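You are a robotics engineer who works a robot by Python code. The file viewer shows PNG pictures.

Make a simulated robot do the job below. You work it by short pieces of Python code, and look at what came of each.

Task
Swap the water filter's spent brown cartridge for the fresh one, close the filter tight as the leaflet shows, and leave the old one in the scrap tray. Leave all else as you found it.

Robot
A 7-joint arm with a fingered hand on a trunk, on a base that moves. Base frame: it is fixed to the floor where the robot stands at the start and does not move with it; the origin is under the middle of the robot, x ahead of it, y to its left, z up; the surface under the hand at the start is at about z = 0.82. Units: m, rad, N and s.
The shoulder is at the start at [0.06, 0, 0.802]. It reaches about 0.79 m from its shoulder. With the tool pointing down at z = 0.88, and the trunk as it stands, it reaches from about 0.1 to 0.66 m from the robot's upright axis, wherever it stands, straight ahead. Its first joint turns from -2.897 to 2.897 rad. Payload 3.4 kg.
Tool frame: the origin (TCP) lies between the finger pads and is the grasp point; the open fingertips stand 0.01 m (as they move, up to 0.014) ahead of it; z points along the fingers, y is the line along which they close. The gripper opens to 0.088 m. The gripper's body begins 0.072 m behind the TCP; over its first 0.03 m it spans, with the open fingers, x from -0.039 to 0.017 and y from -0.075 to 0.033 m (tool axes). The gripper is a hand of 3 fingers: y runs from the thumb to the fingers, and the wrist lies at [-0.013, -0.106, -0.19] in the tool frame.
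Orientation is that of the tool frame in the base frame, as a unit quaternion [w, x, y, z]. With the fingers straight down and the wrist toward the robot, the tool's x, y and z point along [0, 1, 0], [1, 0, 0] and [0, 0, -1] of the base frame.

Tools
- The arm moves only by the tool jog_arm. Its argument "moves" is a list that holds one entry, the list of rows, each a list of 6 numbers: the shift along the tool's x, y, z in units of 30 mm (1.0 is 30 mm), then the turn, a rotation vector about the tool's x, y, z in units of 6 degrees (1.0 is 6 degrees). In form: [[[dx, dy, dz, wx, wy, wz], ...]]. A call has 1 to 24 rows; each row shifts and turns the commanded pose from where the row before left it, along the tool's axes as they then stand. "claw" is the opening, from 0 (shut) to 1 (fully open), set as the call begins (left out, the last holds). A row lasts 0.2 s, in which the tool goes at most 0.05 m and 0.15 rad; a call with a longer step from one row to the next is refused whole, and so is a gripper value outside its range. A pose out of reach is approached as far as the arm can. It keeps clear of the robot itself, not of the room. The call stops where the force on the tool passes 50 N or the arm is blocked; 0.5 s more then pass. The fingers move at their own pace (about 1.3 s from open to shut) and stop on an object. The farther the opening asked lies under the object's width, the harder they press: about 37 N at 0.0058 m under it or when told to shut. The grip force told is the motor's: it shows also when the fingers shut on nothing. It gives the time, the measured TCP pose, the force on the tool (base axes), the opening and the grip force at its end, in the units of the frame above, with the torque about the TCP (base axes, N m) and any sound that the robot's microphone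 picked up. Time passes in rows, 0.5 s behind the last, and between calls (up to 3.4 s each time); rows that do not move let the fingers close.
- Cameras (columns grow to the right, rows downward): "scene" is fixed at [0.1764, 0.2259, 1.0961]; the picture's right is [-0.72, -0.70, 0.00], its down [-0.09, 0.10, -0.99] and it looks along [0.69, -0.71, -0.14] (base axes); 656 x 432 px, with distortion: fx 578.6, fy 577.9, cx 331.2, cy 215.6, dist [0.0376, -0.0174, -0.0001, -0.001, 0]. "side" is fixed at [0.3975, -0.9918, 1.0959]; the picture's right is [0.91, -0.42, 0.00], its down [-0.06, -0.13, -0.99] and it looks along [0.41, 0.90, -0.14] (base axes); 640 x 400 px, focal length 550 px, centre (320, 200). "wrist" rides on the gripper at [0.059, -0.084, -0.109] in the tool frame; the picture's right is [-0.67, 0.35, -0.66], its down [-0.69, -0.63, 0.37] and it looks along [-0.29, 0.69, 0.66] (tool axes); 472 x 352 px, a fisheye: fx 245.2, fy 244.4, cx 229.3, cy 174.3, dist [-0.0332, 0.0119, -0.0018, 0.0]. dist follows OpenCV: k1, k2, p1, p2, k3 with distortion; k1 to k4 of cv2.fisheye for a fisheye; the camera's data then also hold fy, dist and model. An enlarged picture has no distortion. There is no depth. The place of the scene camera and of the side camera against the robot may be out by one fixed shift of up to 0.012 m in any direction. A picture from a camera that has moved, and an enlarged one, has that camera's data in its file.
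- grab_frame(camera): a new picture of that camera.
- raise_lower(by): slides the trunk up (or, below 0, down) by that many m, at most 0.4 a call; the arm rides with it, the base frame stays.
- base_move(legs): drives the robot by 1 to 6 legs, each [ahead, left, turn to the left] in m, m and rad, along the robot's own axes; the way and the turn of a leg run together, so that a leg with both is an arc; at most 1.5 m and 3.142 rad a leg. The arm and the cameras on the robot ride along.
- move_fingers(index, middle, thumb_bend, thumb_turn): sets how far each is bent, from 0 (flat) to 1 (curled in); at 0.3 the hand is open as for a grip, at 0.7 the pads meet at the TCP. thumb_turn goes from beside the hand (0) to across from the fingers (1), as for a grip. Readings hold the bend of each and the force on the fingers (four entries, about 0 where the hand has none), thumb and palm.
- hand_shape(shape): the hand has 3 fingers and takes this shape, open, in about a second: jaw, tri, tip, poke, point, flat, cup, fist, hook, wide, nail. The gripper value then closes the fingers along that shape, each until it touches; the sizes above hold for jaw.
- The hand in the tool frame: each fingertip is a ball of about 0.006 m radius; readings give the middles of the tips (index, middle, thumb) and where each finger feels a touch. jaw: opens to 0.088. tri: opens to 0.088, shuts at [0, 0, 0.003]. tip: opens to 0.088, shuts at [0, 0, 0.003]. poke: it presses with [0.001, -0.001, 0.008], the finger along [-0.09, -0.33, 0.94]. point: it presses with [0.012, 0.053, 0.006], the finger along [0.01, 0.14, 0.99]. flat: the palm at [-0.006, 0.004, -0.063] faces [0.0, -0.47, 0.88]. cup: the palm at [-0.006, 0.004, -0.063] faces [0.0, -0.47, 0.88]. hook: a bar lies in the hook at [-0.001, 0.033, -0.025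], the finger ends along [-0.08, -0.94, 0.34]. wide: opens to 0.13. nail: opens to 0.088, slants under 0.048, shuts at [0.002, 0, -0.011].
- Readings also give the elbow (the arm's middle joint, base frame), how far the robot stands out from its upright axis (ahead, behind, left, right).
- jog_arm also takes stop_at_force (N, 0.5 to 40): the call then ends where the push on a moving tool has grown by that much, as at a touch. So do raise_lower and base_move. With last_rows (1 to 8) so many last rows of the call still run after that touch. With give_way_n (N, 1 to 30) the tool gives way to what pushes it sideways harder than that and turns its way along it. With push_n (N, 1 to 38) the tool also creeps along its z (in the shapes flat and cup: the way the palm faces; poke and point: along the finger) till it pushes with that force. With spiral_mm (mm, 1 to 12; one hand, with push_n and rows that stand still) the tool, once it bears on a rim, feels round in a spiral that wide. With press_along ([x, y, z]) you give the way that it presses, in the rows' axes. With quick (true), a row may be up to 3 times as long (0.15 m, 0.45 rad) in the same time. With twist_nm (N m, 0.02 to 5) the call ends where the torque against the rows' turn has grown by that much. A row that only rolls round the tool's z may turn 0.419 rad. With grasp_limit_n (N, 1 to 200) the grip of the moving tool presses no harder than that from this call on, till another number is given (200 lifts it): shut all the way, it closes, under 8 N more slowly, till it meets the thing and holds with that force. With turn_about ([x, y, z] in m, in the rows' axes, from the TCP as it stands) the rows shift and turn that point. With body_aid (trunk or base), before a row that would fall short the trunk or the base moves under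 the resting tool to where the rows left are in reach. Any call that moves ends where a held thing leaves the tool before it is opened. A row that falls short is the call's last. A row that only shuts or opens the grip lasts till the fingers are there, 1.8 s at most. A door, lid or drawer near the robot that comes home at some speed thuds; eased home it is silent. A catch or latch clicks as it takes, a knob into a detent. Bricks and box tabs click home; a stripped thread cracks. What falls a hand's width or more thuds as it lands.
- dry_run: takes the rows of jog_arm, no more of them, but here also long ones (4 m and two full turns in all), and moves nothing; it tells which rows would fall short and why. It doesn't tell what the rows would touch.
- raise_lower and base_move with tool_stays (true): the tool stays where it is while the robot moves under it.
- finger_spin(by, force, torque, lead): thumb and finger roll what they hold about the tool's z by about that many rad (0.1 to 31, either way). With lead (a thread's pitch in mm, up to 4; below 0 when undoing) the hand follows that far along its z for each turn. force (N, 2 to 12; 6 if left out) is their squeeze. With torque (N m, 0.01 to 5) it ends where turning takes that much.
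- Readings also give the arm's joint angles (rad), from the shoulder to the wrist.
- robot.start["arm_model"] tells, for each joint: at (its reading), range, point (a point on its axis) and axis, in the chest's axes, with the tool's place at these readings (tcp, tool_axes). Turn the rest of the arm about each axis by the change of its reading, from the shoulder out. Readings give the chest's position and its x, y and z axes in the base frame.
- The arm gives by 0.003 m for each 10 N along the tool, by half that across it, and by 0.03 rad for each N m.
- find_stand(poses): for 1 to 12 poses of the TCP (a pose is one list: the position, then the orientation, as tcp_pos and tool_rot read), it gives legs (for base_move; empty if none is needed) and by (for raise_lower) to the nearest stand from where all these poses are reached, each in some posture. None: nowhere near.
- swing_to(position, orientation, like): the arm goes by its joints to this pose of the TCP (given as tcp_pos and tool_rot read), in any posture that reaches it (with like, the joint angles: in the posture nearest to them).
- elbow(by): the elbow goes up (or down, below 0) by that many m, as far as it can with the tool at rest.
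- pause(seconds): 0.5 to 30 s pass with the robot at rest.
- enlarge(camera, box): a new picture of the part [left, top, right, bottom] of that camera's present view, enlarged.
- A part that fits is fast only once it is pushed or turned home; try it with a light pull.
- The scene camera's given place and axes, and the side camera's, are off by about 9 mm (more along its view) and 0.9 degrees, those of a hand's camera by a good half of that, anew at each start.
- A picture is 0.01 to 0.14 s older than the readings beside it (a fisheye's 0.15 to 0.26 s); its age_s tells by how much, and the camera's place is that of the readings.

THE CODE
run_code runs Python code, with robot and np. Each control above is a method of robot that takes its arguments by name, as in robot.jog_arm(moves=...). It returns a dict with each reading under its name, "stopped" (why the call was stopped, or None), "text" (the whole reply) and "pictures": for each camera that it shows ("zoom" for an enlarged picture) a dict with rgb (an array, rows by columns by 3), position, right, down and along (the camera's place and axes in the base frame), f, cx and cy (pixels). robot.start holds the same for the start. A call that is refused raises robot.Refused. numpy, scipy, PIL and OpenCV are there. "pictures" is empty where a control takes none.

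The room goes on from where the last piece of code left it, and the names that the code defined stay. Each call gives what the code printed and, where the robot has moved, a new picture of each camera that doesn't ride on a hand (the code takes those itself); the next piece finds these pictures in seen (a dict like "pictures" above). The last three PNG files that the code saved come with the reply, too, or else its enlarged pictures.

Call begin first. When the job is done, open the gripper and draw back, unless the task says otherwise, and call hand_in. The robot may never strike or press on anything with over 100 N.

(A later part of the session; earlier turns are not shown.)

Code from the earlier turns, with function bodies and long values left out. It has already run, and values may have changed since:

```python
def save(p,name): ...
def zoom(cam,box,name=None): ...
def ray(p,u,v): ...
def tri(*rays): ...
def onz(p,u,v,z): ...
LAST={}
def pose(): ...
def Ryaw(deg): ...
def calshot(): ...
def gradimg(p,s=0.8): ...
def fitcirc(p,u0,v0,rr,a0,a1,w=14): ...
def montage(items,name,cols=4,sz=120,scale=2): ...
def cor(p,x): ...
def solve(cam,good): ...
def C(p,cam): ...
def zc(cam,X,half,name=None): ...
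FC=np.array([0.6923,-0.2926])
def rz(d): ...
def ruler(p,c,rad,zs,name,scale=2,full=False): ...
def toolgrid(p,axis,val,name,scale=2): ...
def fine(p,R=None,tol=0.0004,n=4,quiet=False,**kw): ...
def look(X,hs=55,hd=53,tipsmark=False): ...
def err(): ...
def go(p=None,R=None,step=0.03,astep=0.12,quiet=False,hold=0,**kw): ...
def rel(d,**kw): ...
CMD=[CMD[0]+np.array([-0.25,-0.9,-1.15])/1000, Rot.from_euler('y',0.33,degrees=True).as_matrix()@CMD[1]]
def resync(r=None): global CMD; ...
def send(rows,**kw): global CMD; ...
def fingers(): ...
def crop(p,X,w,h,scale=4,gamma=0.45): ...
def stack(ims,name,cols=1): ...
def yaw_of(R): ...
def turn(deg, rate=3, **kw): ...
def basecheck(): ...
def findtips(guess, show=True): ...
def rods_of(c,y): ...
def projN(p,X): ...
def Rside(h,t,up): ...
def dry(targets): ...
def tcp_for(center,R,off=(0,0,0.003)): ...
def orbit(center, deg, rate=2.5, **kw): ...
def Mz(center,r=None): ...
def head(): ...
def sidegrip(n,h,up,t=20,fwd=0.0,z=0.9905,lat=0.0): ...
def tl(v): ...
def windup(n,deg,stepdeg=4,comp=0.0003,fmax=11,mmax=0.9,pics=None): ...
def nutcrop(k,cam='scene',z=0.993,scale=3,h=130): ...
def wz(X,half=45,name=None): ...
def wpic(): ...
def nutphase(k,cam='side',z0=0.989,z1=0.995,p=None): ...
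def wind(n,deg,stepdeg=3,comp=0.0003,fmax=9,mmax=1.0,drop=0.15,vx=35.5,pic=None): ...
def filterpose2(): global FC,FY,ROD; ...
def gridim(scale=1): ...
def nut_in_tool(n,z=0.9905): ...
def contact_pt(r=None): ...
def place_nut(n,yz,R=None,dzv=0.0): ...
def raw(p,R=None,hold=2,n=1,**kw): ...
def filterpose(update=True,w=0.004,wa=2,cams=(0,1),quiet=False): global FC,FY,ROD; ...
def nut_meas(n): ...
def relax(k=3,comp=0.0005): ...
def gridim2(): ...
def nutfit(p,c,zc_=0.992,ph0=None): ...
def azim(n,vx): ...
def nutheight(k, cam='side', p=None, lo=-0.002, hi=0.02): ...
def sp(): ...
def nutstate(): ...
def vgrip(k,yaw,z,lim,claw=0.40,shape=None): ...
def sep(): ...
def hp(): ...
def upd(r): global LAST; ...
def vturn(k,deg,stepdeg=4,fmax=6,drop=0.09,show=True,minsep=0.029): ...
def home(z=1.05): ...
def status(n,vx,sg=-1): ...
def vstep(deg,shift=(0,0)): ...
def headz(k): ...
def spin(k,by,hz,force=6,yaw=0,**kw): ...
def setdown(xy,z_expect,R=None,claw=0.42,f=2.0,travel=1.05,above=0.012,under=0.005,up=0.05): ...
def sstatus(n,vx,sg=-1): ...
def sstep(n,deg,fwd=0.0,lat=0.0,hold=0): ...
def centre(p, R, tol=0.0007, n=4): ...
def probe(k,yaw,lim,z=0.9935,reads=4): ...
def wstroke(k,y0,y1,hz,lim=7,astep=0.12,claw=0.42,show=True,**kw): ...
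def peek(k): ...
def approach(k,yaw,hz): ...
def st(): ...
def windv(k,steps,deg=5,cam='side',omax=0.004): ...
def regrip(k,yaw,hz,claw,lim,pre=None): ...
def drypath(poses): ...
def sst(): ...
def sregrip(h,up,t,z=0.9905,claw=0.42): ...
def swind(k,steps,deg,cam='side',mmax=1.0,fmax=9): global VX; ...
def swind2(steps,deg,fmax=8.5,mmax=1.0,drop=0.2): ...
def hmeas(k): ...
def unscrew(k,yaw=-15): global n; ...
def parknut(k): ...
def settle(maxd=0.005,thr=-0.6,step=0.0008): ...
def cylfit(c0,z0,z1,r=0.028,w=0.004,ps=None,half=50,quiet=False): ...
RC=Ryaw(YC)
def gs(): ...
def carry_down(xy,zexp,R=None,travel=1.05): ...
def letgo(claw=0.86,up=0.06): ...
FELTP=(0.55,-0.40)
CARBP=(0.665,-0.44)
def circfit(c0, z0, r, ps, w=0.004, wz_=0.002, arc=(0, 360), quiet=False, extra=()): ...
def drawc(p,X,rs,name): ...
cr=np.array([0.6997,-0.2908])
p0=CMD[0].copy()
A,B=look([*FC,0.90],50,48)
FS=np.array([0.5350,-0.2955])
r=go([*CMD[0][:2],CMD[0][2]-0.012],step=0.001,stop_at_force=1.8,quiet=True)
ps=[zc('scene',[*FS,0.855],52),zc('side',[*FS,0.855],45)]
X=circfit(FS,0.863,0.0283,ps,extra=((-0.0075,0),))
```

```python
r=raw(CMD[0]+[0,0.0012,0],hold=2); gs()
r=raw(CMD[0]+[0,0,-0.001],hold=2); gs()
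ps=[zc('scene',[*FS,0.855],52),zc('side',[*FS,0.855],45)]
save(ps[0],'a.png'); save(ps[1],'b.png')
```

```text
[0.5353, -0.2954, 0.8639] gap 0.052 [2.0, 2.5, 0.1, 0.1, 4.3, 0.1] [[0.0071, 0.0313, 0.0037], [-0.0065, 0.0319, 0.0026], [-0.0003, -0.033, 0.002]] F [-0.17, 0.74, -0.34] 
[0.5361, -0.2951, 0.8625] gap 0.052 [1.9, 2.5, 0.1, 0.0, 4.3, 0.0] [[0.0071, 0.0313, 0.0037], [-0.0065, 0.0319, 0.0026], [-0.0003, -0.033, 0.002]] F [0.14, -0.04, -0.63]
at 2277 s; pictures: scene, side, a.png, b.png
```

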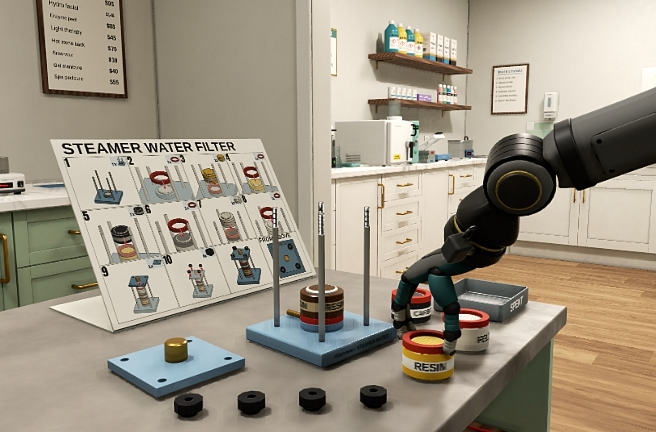

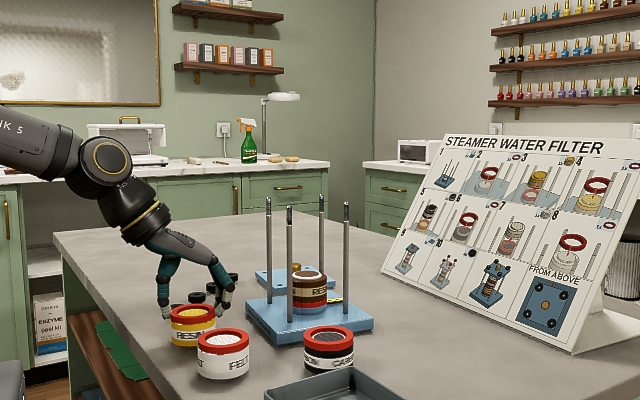

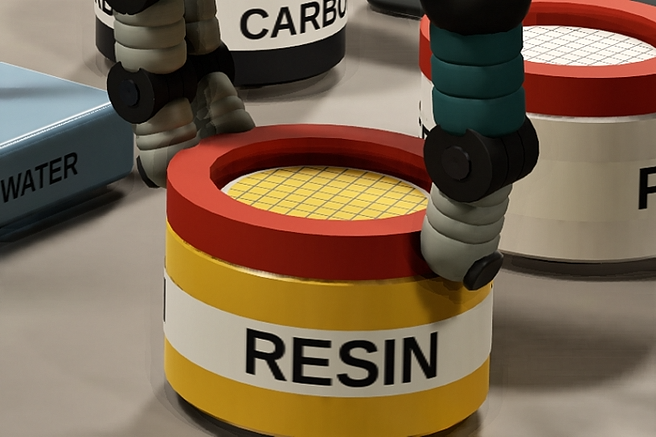

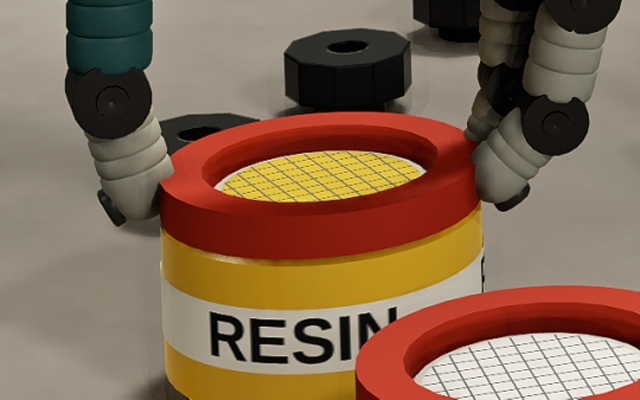

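```python
go(claw=0.82,hold=3,quiet=True); resync(); go(CMD[0]+[0,0,0.04],step=0.01,quiet=True)
go([*CMD[0][:2],1.04],step=0.025,quiet=True)
ps=[zc('scene',[*FS,0.855],52),zc('side',[*FS,0.855],45)]
XR=circfit(FS,0.8625,0.0283,ps,extra=((-0.0075,0),)); save(ps[0],'c.png')
go([0.64,-0.30,1.04],RC,quiet=True); upd(robot.elbow(by=0.15)); resync()
go([*cr,1.02],RC,claw=0.82,quiet=True,hold=1); centre([*cr,0.96],RC,n=1)
r=go([*cr,0.90],RC,step=0.005,stop_at_force=3,quiet=True)
if not r['stopped']: r=go([*cr,0.8795],RC,step=0.002,stop_at_force=2.5)
if not r['stopped']: print(centre([*cr,0.8795],RC))
gs()
A,B=look([*FC,0.94],95,90,True)
```

```text
circle [ 0.5355 -0.2958  0.8626] score 37.08
   !! ['out of reach, approached as far as the arm can: row 1']
Traceback (most recent call last):
  File "code145", line 6, in <module>
    go([*cr,1.02],RC,claw=0.82,quiet=True,hold=1); centre([*cr,0.96],RC,n=1)
                                                   ~~~~~~^^^^^^^^^^^^^^^^^^^
  File "code88", line 10, in centre
    raw(np.array(p,float),R,hold=1)
    ~~~^^^^^^^^^^^^^^^^^^^^^^^^^^^^
  File "code49", line 10, in raw
    r=upd(robot.jog_arm(moves=[mkrows(CMD[0],CMD[1],p,R,n=n)+[[0]*6]*hold],**kw))
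          ~~~~~~~~~~~~~^^^^^^^^^^^^^^^^^^^^^^^^^^^^^^^^^^^^^^^^^^^^^^^^^^^^^^^^^
Refused: row 1 steps farther than a row can; nothing moved
at 2286 s; pictures: scene, side, c.png
```

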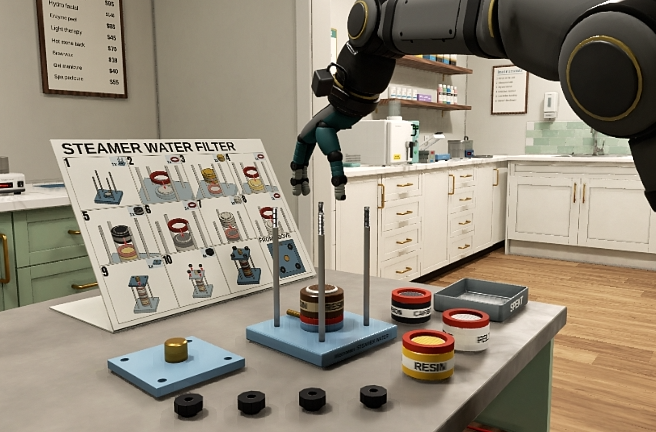

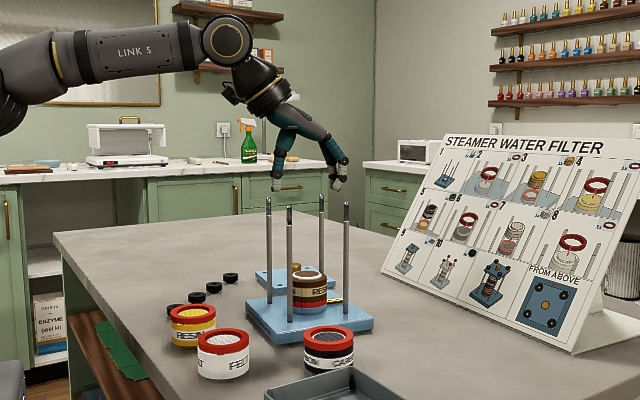

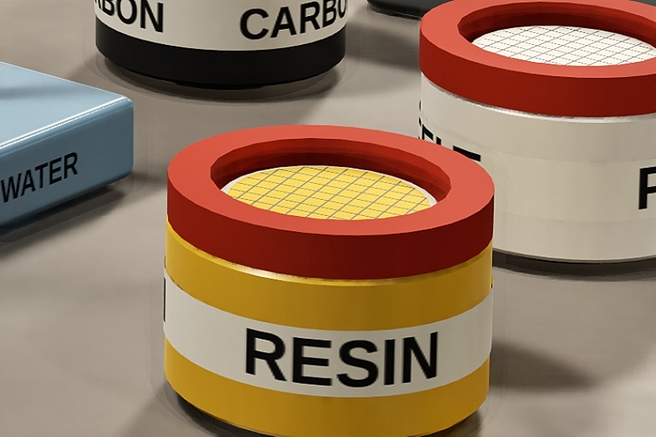

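```python
go([*cr,0.96],RC,step=0.01,quiet=True); centre([*cr,0.96],RC,n=2)
r=go([*cr,0.90],RC,step=0.005,stop_at_force=3,quiet=True)
if not r['stopped']: r=go([*cr,0.8805],RC,step=0.002,stop_at_force=2.5)
if not r['stopped']: print(centre([*cr,0.8805],RC))
gs()
A,B=look([*FC,0.94],95,90,True)
```

```text
t 2295.9 p [ 0.6998 -0.2909  0.8805] rot [  0.2  -0.1 -10.3] F [1.1, -0.4, -0.4] M [-0.02, 0.0, 0.02] gap 0.073 gf 0.1 stop None
    err [ 0.07 -0.07  0.    0.17 -0.07  0.12]
[ 0.     -0.0003  0.    ]
[0.6997, -0.2905, 0.8805] gap 0.073 [0.0, 0.0, 0.1, 0.1, 0.0, 0.0] [[0.0069, 0.0429, 0.0045], [-0.0074, 0.0424, 0.0025], [0.0003, -0.0434, 0.0029]] F [-0.04, -0.57, -0.33]
at 2297 s; pictures: scene, side, a.png, b.png
```

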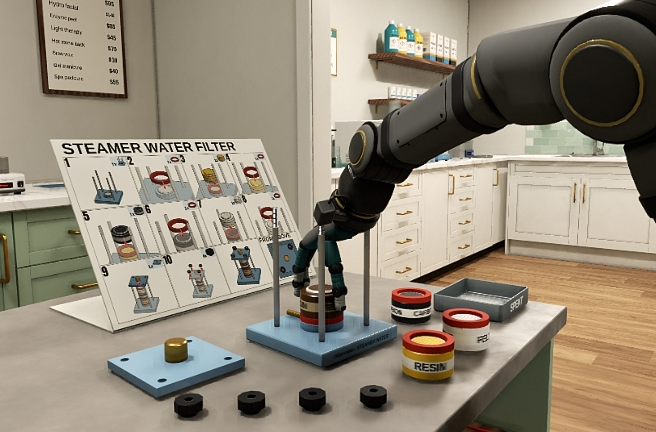

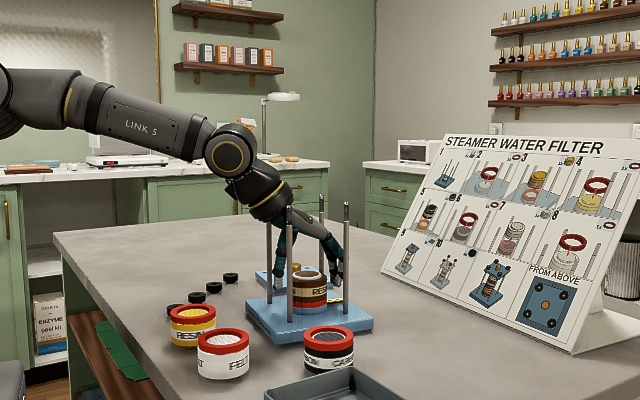

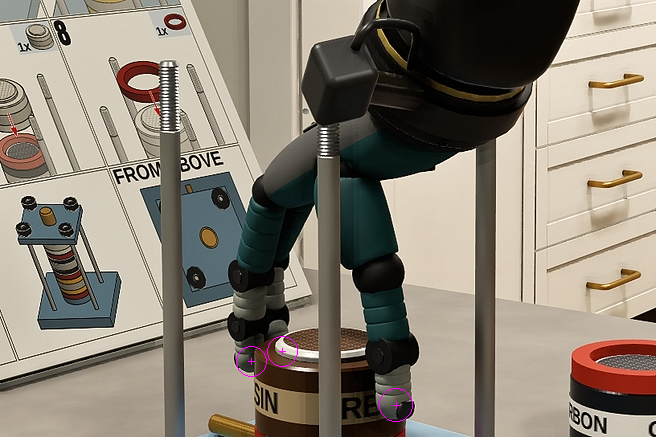

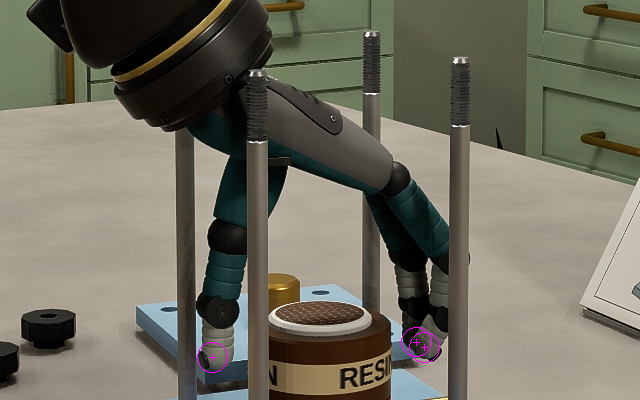

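```python
r=go(claw=0.0,hold=4,grasp_limit_n=7,quiet=True); gs()
r=go(claw=0.0,hold=2,grasp_limit_n=11,quiet=True); gs()
BRGRIP=(pose()[0].copy(),pose()[1].copy(),LAST['fingertips'])
p0=CMD[0].copy()
for dz in (0.004,0.014):
    r=raw(p0+[0,0,dz],n=4,hold=2,stop_at_force=5); gs()
    if r['stopped']: break
A=zc('scene',[*FC,0.875],55); save(A,'a.png')
T1=zc('scene',[0.62,-0.59,0.83],65); save(T1,'b.png')
T2=C(zoom('side',[240,330,440,400]),'side'); save(T2,'c.png')
```

```text
[0.6997, -0.2905, 0.8804] gap 0.0525 [2.8, 3.1, 0.0, 0.1, 6.0, 0.0] [[0.0075, 0.0305, 0.0032], [-0.0068, 0.0308, 0.0032], [0.0, -0.0336, 0.0034]] F [-0.12, 0.01, 0.19] 
[0.6997, -0.2905, 0.8804] gap 0.0512 [5.4, 5.2, 0.0, 0.0, 10.3, 0.1] [[0.0072, 0.0296, 0.0024], [-0.007, 0.031, 0.0032], [0.0, -0.0336, 0.0034]] F [0.03, -0.28, -0.07] 
[0.6994, -0.2912, 0.8846] gap 0.0512 [5.2, 5.2, 0.0, 0.0, 10.2, 0.0] [[0.0072, 0.0296, 0.0024], [-0.007, 0.031, 0.0032], [0.0, -0.0336, 0.0034]] F [-0.09, 0.08, -1.06] 
[0.7007, -0.2911, 0.8937] gap 0.0512 [4.4, 5.3, 0.0, 0.0, 9.7, 0.1] [[0.0076, 0.0291, 0.0035], [-0.007, 0.031, 0.0032], [0.0, -0.0336, 0.0034]] F [0.07, -0.47, -0.56]
at 2302 s; pictures: scene, side, a.png, b.png, c.png
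```

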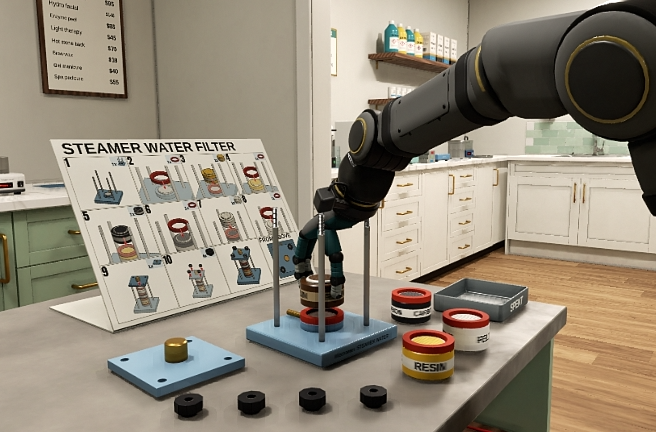

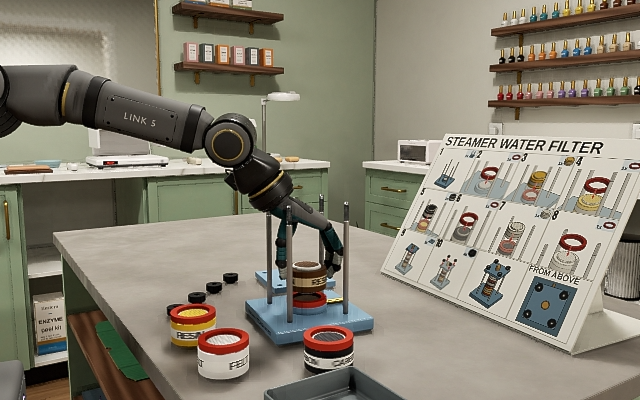

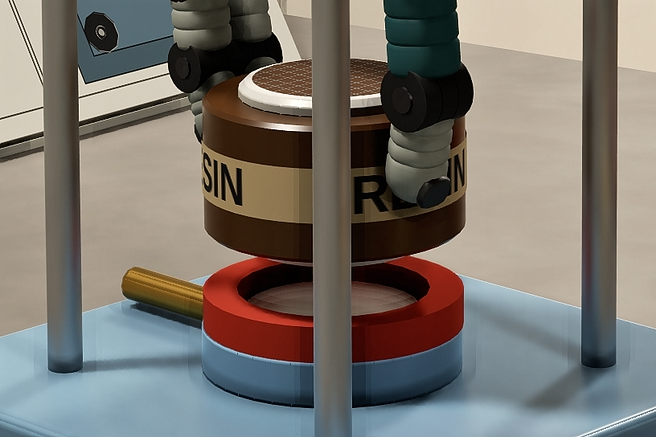

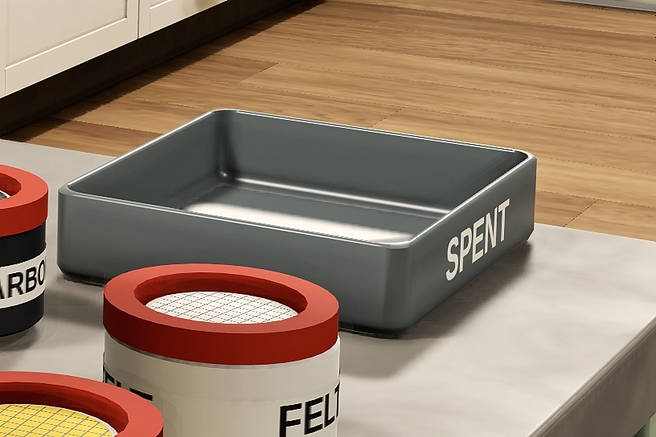

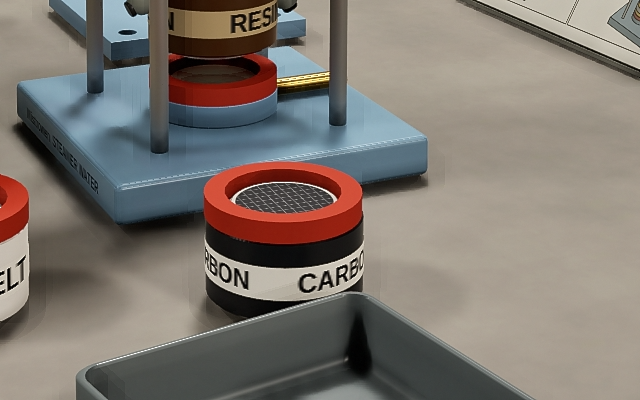

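```python
P1=tri(ray(T1,58,188),ray(T2,355,291)); P2=tri(ray(T1,408,248),ray(T2,72,372)); print(P1,P2)
zt=(P1[0][2]+P2[0][2])/2
cs=np.array([onz(T1,*uv,zt) for uv in ((55,188),(408,250),(541,155),(218,107))]); print(cs, cs.mean(0))
TR=cs.mean(0)[:2]
r=go([*CMD[0][:2],0.92],step=0.004,quiet=True,stop_at_force=4); print(r['stopped'])
r=go([*CMD[0][:2],1.045],step=0.008,quiet=True,stop_at_force=5); print(r['stopped'])
e=cs[0,:2]-cs[1,:2]; print('tray yaw',np.degrees(np.arctan2(e[1],e[0])),np.linalg.norm(e),np.linalg.norm(cs[2]-cs[1]))
print(drypath([(np.array([*TR,1.0]),Ryaw(-10)),(np.array([*TR,0.85]),Ryaw(-10))]))
```

```text
(array([ 0.6626, -0.5004,  0.8496]), [0.0002245354150481606, 0.00022453541504807164]) (array([ 0.5569, -0.5167,  0.8493]), [0.0009137302402865289, 0.000913730240286533])
[[ 0.6641 -0.5007  0.8495]
 [ 0.5541 -0.5125  0.8495]
 [ 0.5729 -0.6384  0.8495]
 [ 0.6814 -0.6256  0.8495]] [ 0.6181 -0.5693  0.8495]
None
None
tray yaw 6.110374938202308 0.11063453796384057 0.12729451180151335
every row is in reach
fingertips at the last pose, as now bent (base frame): [[0.649, -0.567, 0.846], [0.647, -0.581, 0.846], [0.585, -0.564, 0.846]]
at 2310 s; pictures: scene, side
```

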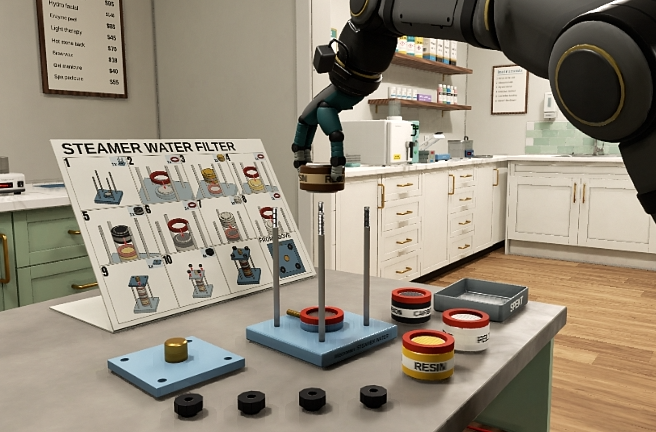

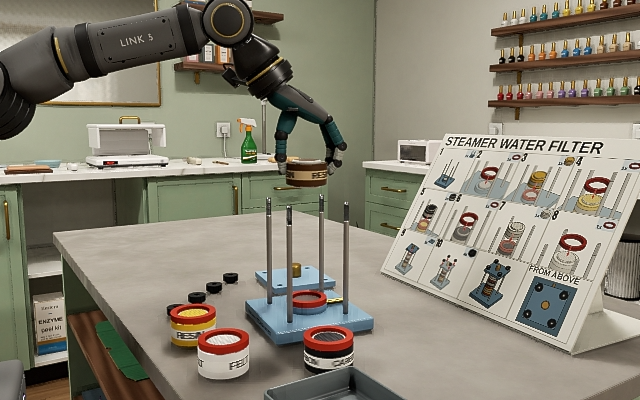

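```python
ok=carry_down(TR,0.8485,R=Ryaw(-38),travel=1.045); print(ok)
A=zc('scene',[*TR,0.85],60); save(A,'a.png')
if ok: BRREL=letgo(claw=0.78)
B=zc('scene',[*TR,0.85],60); save(B,'b.png')
w=wz([*TR,0.84],110,'w.png')
```

```text
[0.6185, -0.5693, 0.8599] gap 0.0507 [4.8, 4.9, 0.1, 0.1, 9.8, 0.0] [[0.0076, 0.0293, 0.0034], [-0.007, 0.031, 0.0032], [0.0, -0.0336, 0.0034]] F [0.1, -0.1, -0.8] 
   !! ["stopped in row 10: the force on the tool changed by as much as was asked; the commanded pose now lies on the row's line, as far along as the tool got"]
[0.6183, -0.5695, 0.8498] gap 0.0507 [4.9, 5.4, 0.0, 0.0, 9.8, 0.1] [[0.0076, 0.0293, 0.0034], [-0.007, 0.031, 0.0032], [0.0, -0.0336, 0.0034]] F [0.3, -0.7, 1.2] stopped in row 10: the force on the tool changed by as much as was asked; the commanded pose now lies on the row's line, as far along as the tool got
True
settled [0.6189, -0.5692, 0.8501] [-0.38, -0.57, 0.84]
at 2325 s; pictures: scene, side, a.png, b.png, w.png
```

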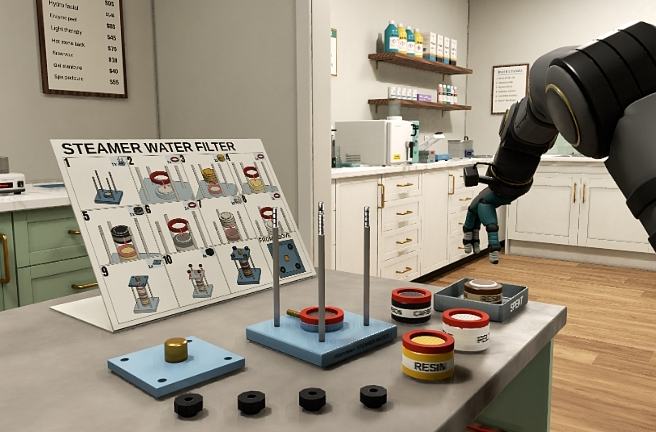

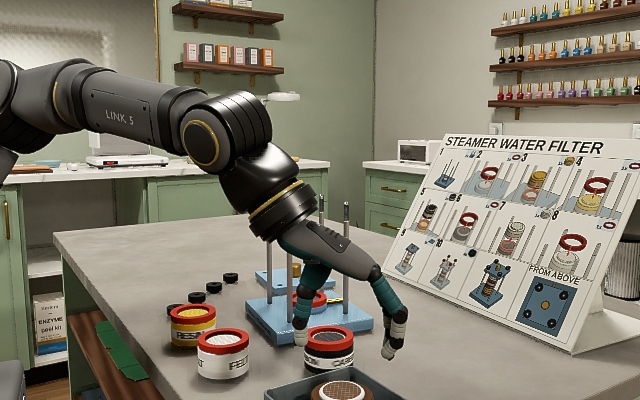

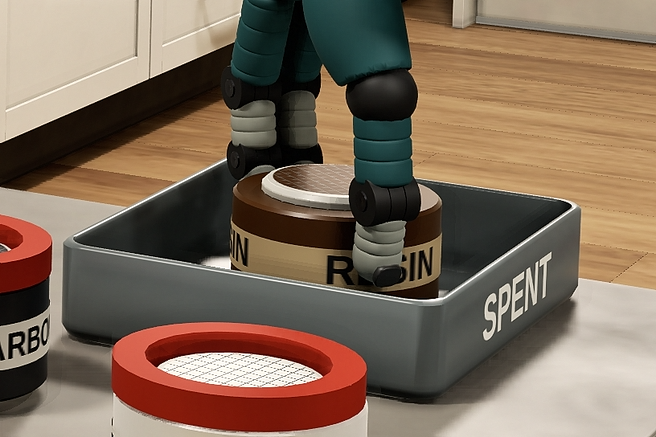

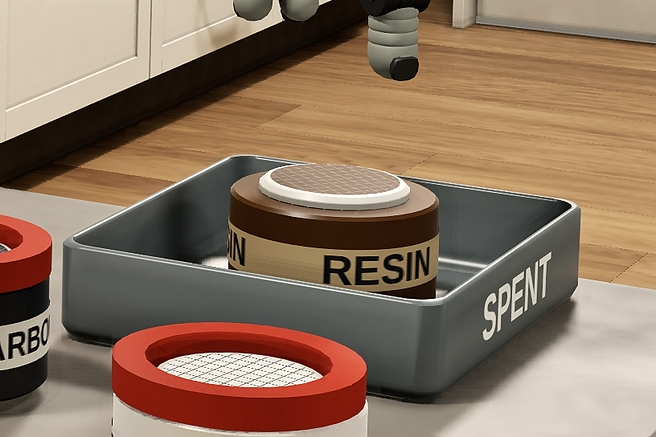

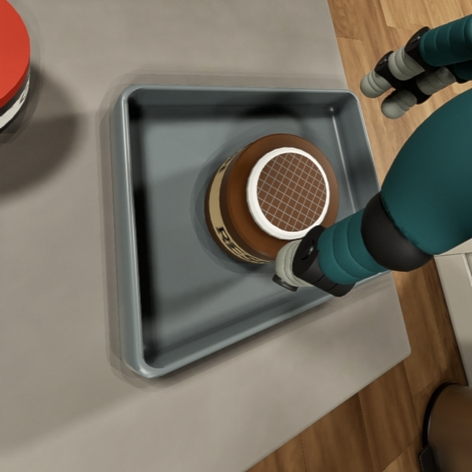

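```python
go([*CMD[0][:2],1.04],step=0.025,quiet=True); go([0.56,-0.30,1.06],RC,quiet=True); upd(robot.elbow(by=0.15)); resync()
filterpose(w=0.002,wa=1)
ps=[zc('scene',[*FC,0.86],45),zc('side',[*FC,0.86],45)]
XB=circfit(FC,0.859,0.0283,ps,extra=((-0.0075,0),)); drawc(ps[0],XB,(0.0283,0.0208),'a.png')
zoom('scene',[55,135,315,310],'b.png'); zoom('side',[385,130,640,350],'c.png')
```

```text
!! ['out of reach, approached as far as the arm can: row 1']
filter [ 0.6993 -0.2907] -0.47 score 86.63 shift mm [-0.  0.]
circle [ 0.6996 -0.2905  0.8594] score 35.61
at 2330 s; pictures: scene, side, a.png, b.png, c.png
```

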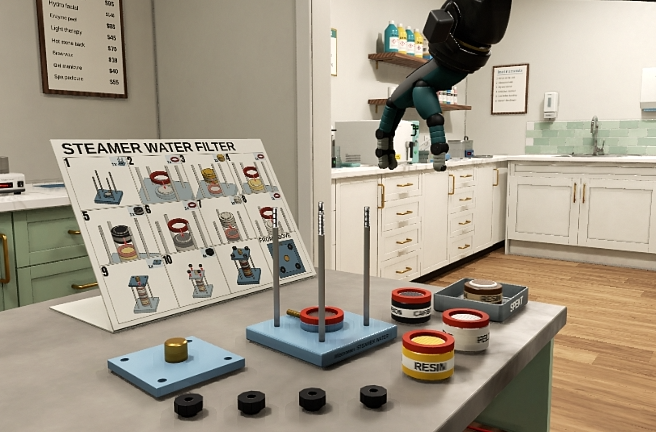

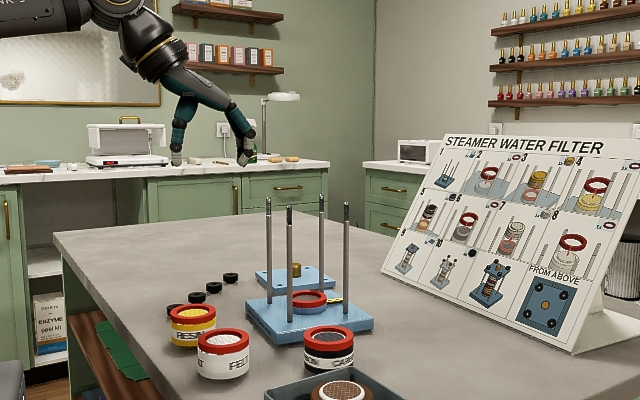

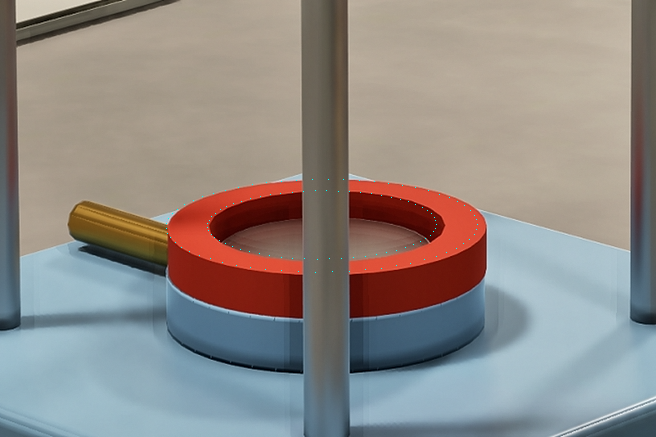

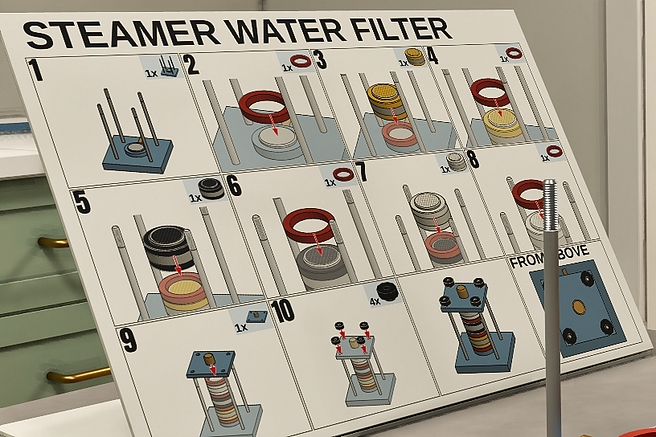

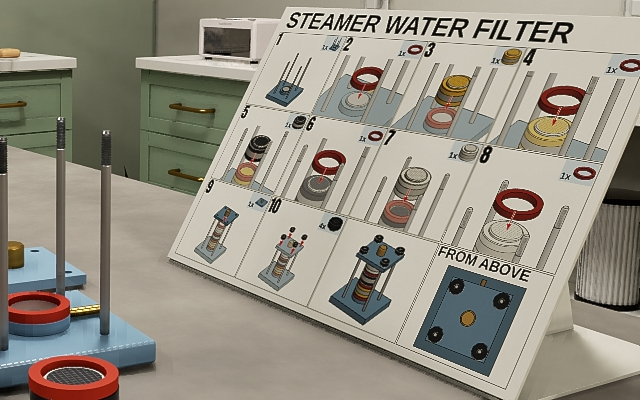

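```python
def pick(c,z,R,claw=0.84):
    go([*c,max(CMD[0][2],z+0.06)],R,claw=claw,quiet=True); go([*c,z+0.05],R,step=0.025,quiet=True); centre([*c,z+0.045],R,n=2)
    r=go([*c,z],R,step=0.005,stop_at_force=3,quiet=True)
    if r['stopped']: gs(); return False
    centre([*c,z],R)
    r=go(claw=0.0,hold=4,grasp_limit_n=7,quiet=True); r=go(claw=0.0,hold=2,grasp_limit_n=11,quiet=True); gs()
    return not r['stopped']
def ringtop(c,z,w=0.003,half=48,names=('a.png','b.png')):
    ps=[zc('scene',[*c,z-0.018],half),zc('side',[*c,z-0.018],half)]
    X=circfit(c,z,0.0283,ps,w=w,extra=((-0.0075,0),))
    if names: save(ps[0],names[0]); save(ps[1],names[1])
    return X
def hover(c,z):
    r=go([*CMD[0][:2],1.05],step=0.008,quiet=True); go([*c,1.05],RC,step=0.015,quiet=True); centre([*c,1.045],RC,n=2)
    r=go([*c,z+0.02],RC,step=0.006,quiet=True,stop_at_force=3)
    if not r['stopped']: r=go([*c,z],RC,step=0.003,quiet=True,stop_at_force=2.5)
    if not r['stopped']: centre([*c,z],RC,n=2)
    gs(); return not r['stopped']
if pick(XR[:2],0.8455,RC):
    p0=CMD[0].copy(); r=raw(p0+[0,0,0.012],n=4,hold=2); gs()
    X=ringtop(XR[:2],XR[2]+0.012,names=None); OFF=X-pose()[0]; print('off',OFF.round(4))
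    if hover(XB[:2]-OFF[:2],0.8805+0.007):
        X=ringtop(XB[:2],0.8973+0.007); print('ring-target mm',((X[:2]-XB[:2])*1000).round(1))
```

```text
[0.5354, -0.2953, 0.8449] gap 0.0518 [5.4, 4.7, 0.1, 0.0, 9.8, 0.0] [[0.0075, 0.0286, 0.0027], [-0.0066, 0.0303, 0.0036], [0.0, -0.0335, 0.0026]] F [0.01, 0.29, 0.09] 
[0.5357, -0.2959, 0.8584] gap 0.0518 [5.3, 4.7, 0.0, 0.0, 9.7, 0.0] [[0.0075, 0.0286, 0.0027], [-0.0066, 0.0303, 0.0036], [0.0, -0.0335, 0.0026]] F [-0.14, -0.26, -1.36] 
circle [ 0.5345 -0.2962  0.8752] score 34.04
off [-0.0012 -0.0003  0.0168]
[0.7009, -0.2901, 0.8872] gap 0.0511 [5.4, 4.5, 0.0, 0.0, 9.4, 0.0] [[0.0066, 0.0297, 0.0029], [-0.0067, 0.0311, 0.0038], [0.0, -0.0331, 0.0028]] F [0.16, 0.09, -1.32] 
circle [ 0.6993 -0.2915  0.9042] score 29.0
ring-target mm [-0.3 -1.1]
at 2369 s; pictures: scene, side, a.png, b.png
```

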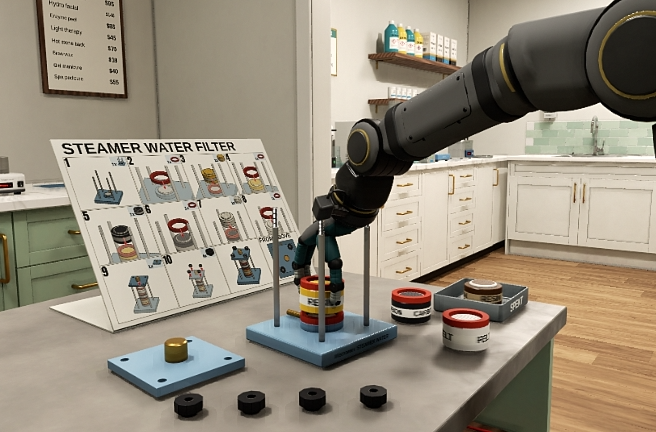

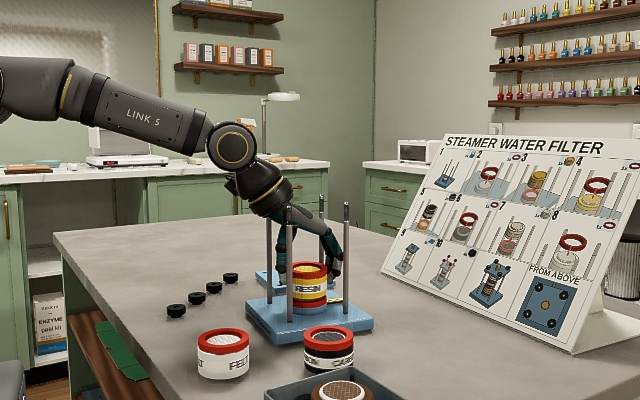

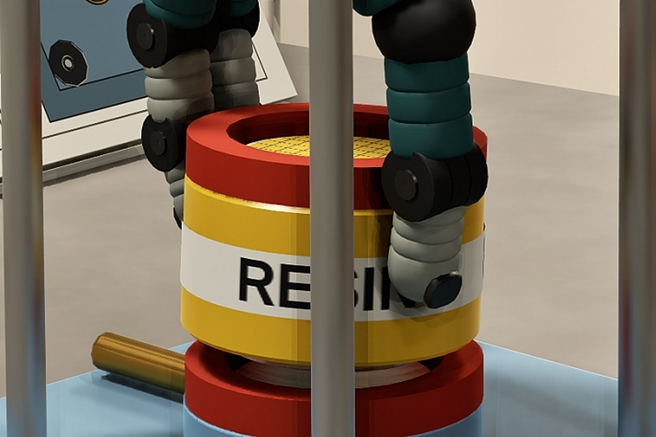

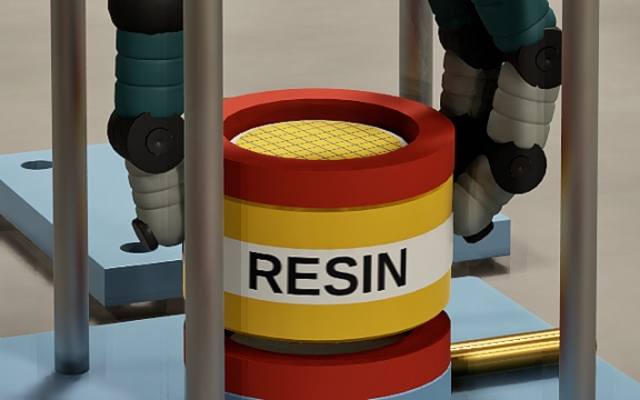

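```python
raw(CMD[0]+[-0.0002,-0.0003,0],hold=1)
r=go([*CMD[0][:2],CMD[0][2]-0.012],step=0.001,stop_at_force=2.0,quiet=True); gs()
r=settle(thr=0.3,maxd=0.003)
X=ringtop(XB[:2],0.8973)
```

```text
!! ["stopped in row 9: the force on the tool changed by as much as was asked; the commanded pose now lies on the row's line, as far along as the tool got"]
[0.7003, -0.2919, 0.8809] gap 0.0511 [5.3, 4.8, 0.1, 0.1, 9.8, 0.0] [[0.0066, 0.0297, 0.0029], [-0.0075, 0.0286, 0.0038], [0.0, -0.0331, 0.0028]] F [-0.4, -0.2, -0.3] stopped in row 9: the force on the tool changed by as much as was asked; the commanded pose now lies on the row's line, as far along as the tool got
settled [0.6998, -0.2919, 0.8804] [1.26, 0.07, 0.93]
circle [ 0.6995 -0.2916  0.8972] score 34.88
at 2373 s; pictures: scene, side, a.png, b.png
```

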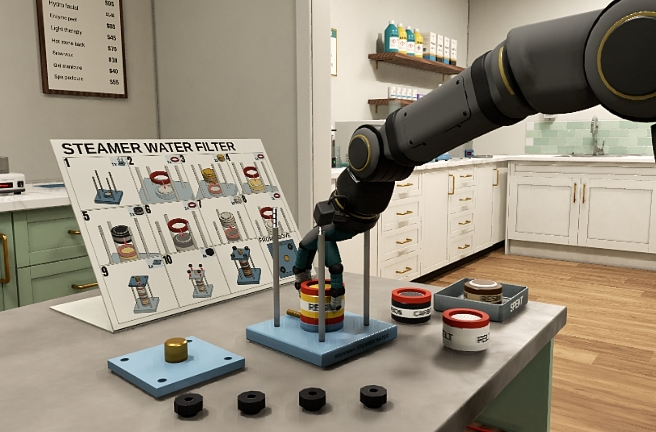

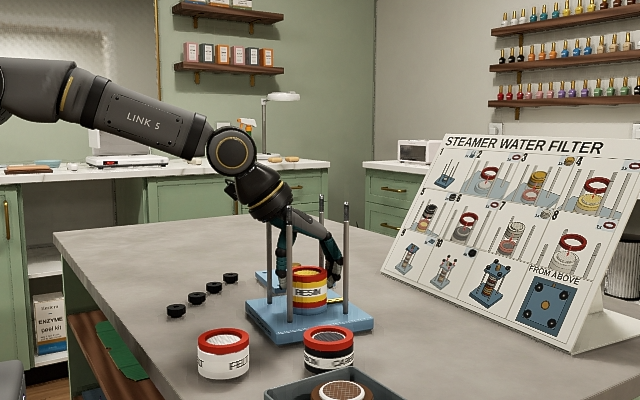

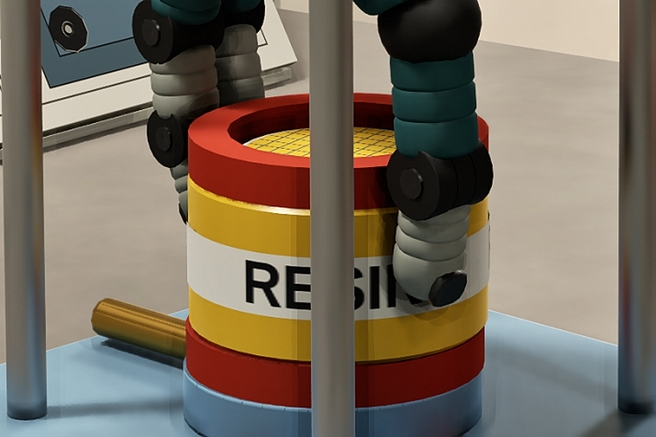

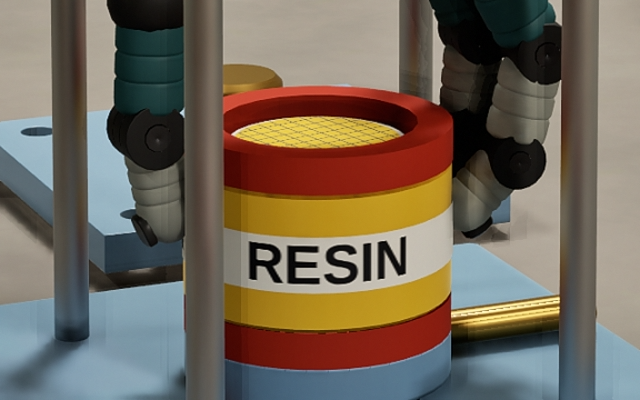

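```python
r=raw(CMD[0]+[0.0002,0.0008,0.0003],hold=2); gs()
def leave(claw=0.82):
    go(claw=claw,hold=3,quiet=True); resync()
    r=go(CMD[0]+[0,0,0.04],step=0.004,quiet=True,stop_at_force=3)
    if r['stopped']: gs(); return False
    go([*CMD[0][:2],1.045],step=0.012,quiet=True); return True
if leave():
    X1=ringtop(XB[:2],0.8973,names=('c.png','d.png')); print('rel FC',((X1[:2]-FC)*1000).round(1))
    XC=ringtop(CARBP,0.8625,names=None,half=50)
    go([*XC[:2],1.045],RC,quiet=True)
    if pick(XC[:2],0.8445,RC):
        p0=CMD[0].copy(); r=raw(p0+[0,0,0.012],n=4,hold=2); gs()
        X=ringtop(XC[:2],XC[2]+0.012,names=None); OFF=X-pose()[0]; print('off',OFF.round(4))
        tgt=(X1[:2]+FC)/2
        if hover(tgt-OFF[:2],0.9353-OFF[2]+0.007):
            X=ringtop(tgt,0.9353+0.007); print('ring-target mm',((X[:2]-tgt)*1000).round(1))
```

```text
[0.7, -0.2914, 0.8805] gap 0.0511 [5.2, 5.1, 0.1, 0.0, 9.6, 0.1] [[0.0066, 0.0297, 0.0029], [-0.007, 0.0309, 0.0037], [0.0, -0.0331, 0.0028]] F [0.8, -0.85, 1.41] 
circle [ 0.6994 -0.2914  0.8973] score 37.65
rel FC [ 0.1 -0.7]
circle [ 0.6626 -0.4414  0.8631] score 39.18
[0.6624, -0.4409, 0.8446] gap 0.0514 [4.5, 5.1, 0.0, 0.0, 10.0, 0.1] [[0.0084, 0.0282, 0.0033], [-0.0067, 0.0307, 0.0044], [-0.0007, -0.034, 0.0029]] F [-0.33, -0.13, 0.24] 
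[0.6628, -0.4402, 0.8562] gap 0.0514 [4.7, 5.1, 0.0, 0.1, 10.0, 0.0] [[0.0084, 0.0282, 0.0033], [-0.0067, 0.0307, 0.0044], [0.0003, -0.0339, 0.0029]] F [-0.39, 0.02, -0.9] 
circle [ 0.66   -0.4414  0.8751] score 32.41
off [-0.0028 -0.0012  0.0189]
[0.7021, -0.2888, 0.9228] gap 0.0508 [5.4, 5.1, 0.0, 0.0, 10.4, 0.1] [[0.007, 0.0279, 0.0029], [-0.0067, 0.0307, 0.0044], [-0.0002, -0.0339, 0.0023]] F [0.2, -0.1, -1.1] 
circle [ 0.6999 -0.2912  0.9425] score 30.81
ring-target mm [ 0.6 -0.2]
at 2419 s; pictures: scene, side, d.png, a.png, b.png
```

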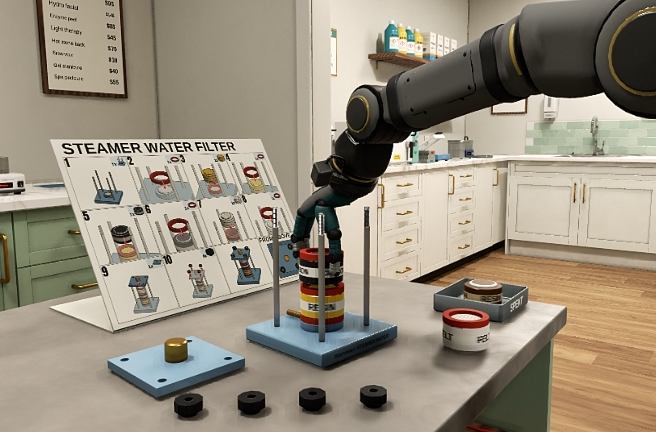

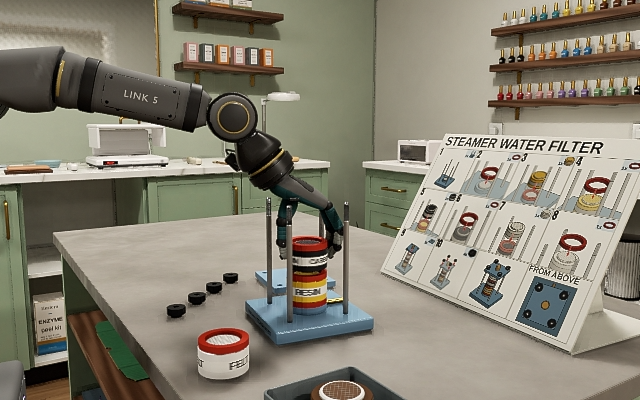

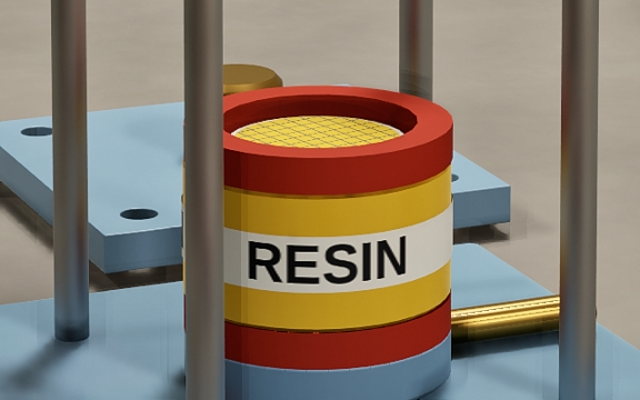

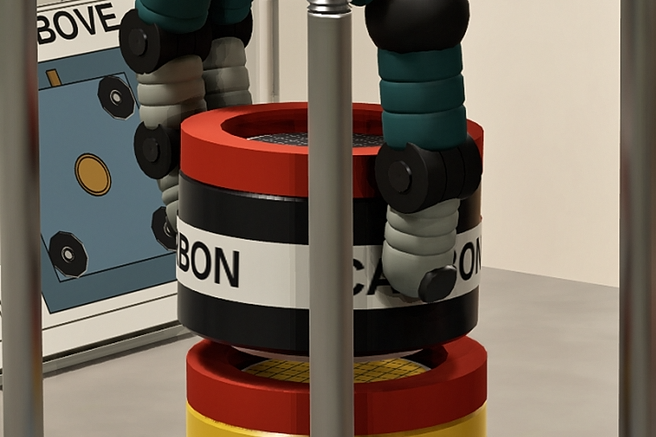

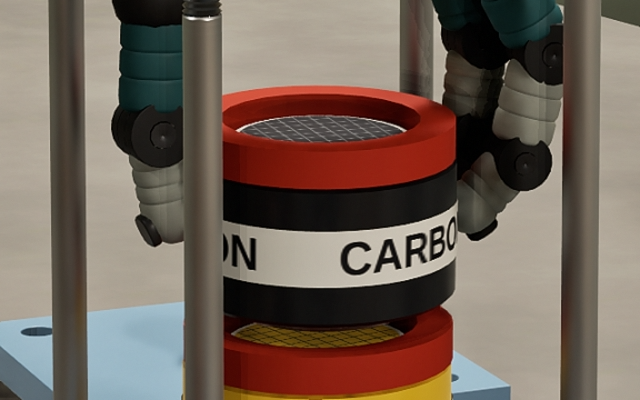

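```python
raw(CMD[0]+[-0.0010,-0.0009,0],hold=1)
r=go([*CMD[0][:2],CMD[0][2]-0.012],step=0.001,stop_at_force=2.0,quiet=True); gs()
r=settle(thr=0.3,maxd=0.003)
X=ringtop(tgt,0.9353); print(((X[:2]-FC)*1000).round(1))
```

```text
!! ["stopped in row 10: the force on the tool changed by as much as was asked; the commanded pose now lies on the row's line, as far along as the tool got"]
[0.702, -0.2905, 0.9161] gap 0.0508 [5.2, 5.1, 0.0, 0.0, 11.1, 0.1] [[0.007, 0.0279, 0.0029], [-0.0067, 0.0307, 0.0044], [-0.0002, -0.0339, 0.0023]] F [-0.9, 1.0, 1.0] stopped in row 10: the force on the tool changed by as much as was asked; the commanded pose now lies on the row's line, as far along as the tool got
settled [0.702, -0.2905, 0.9161] [-0.95, 0.33, 0.44]
circle [ 0.6998 -0.2911  0.9351] score 35.54
[ 0.6 -0.5]
at 2423 s; pictures: scene, side, a.png, b.png
```

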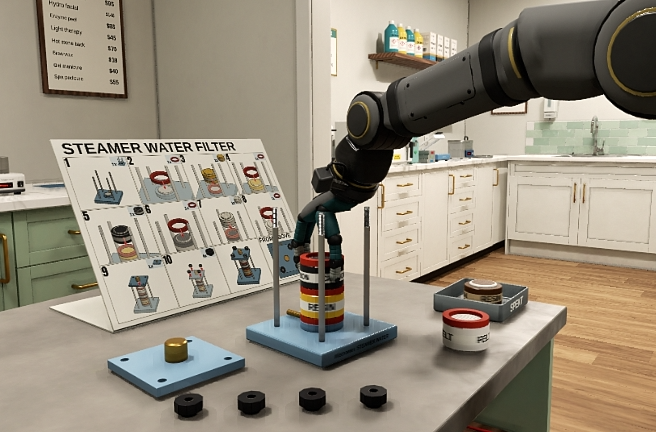

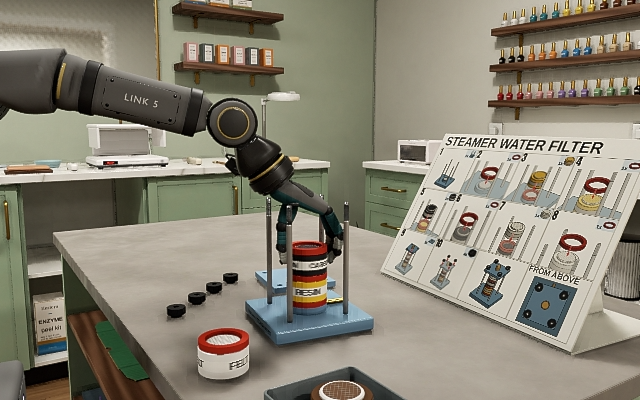

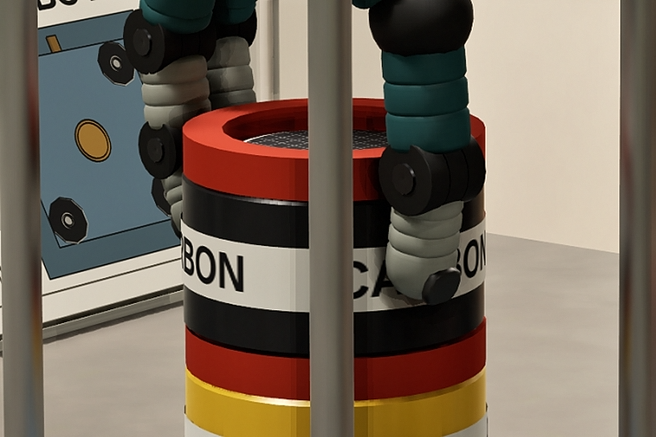

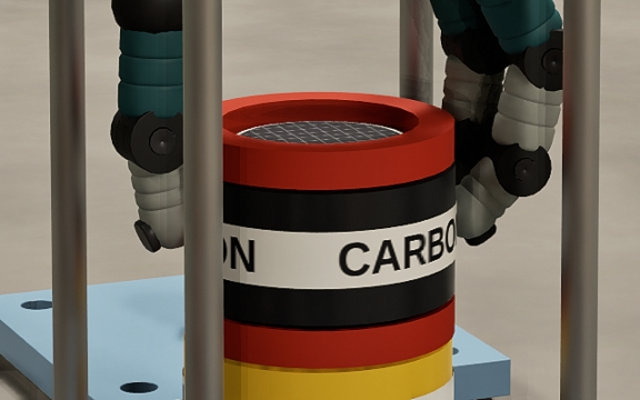

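```python
if leave():
    X2=ringtop(tgt,0.9353,names=('c.png','d.png')); print('rel FC',((X2[:2]-FC)*1000).round(1))
    XC=ringtop(FELTP,0.8625,names=None,half=50)
    go([*XC[:2],1.045],RC,quiet=True)
    if pick(XC[:2]+[0.0008,0],0.8445,RC):
        p0=CMD[0].copy(); r=raw(p0+[0,0,0.012],n=4,hold=2); gs()
        X=ringtop(XC[:2],XC[2]+0.012,names=None); OFF=X-pose()[0]; print('off',OFF.round(4))
        tgt=(X2[:2]+FC)/2
        if hover(tgt-OFF[:2],0.9733-OFF[2]+0.007):
            X=ringtop(tgt,0.9733+0.007); print('ring-target mm',((X[:2]-tgt)*1000).round(1))
```

```text
circle [ 0.6993 -0.2915  0.9352] score 39.75
rel FC [-0.  -0.8]
circle [ 0.5488 -0.4001  0.8627] score 36.5
[0.5497, -0.3996, 0.8441] gap 0.0506 [4.4, 5.9, 0.0, 0.1, 10.3, 0.1] [[0.0081, 0.029, 0.0019], [-0.0072, 0.0304, 0.0032], [0.0005, -0.0346, 0.0032]] F [-0.04, 0.05, -0.07] 
[0.5502, -0.399, 0.8557] gap 0.0506 [4.5, 5.8, 0.1, 0.0, 10.1, 0.1] [[0.0081, 0.029, 0.0019], [-0.007, 0.0297, 0.0048], [0.0005, -0.0346, 0.0032]] F [0.01, 0.19, -1.24] 
circle [ 0.5479 -0.3993  0.8746] score 30.32
off [-0.0023 -0.0003  0.0189]
[0.7019, -0.2903, 0.9614] gap 0.0505 [4.4, 6.4, 0.1, 0.0, 10.6, 0.0] [[0.0078, 0.028, 0.0032], [-0.0073, 0.0288, 0.003], [-0.0006, -0.0348, 0.003]] F [-0.4, 1.0, -1.0] 
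circle [ 0.6996 -0.2907  0.98  ] score 37.21
ring-target mm [0.4 0.4]
at 2465 s; pictures: scene, side, d.png, a.png, b.png
```

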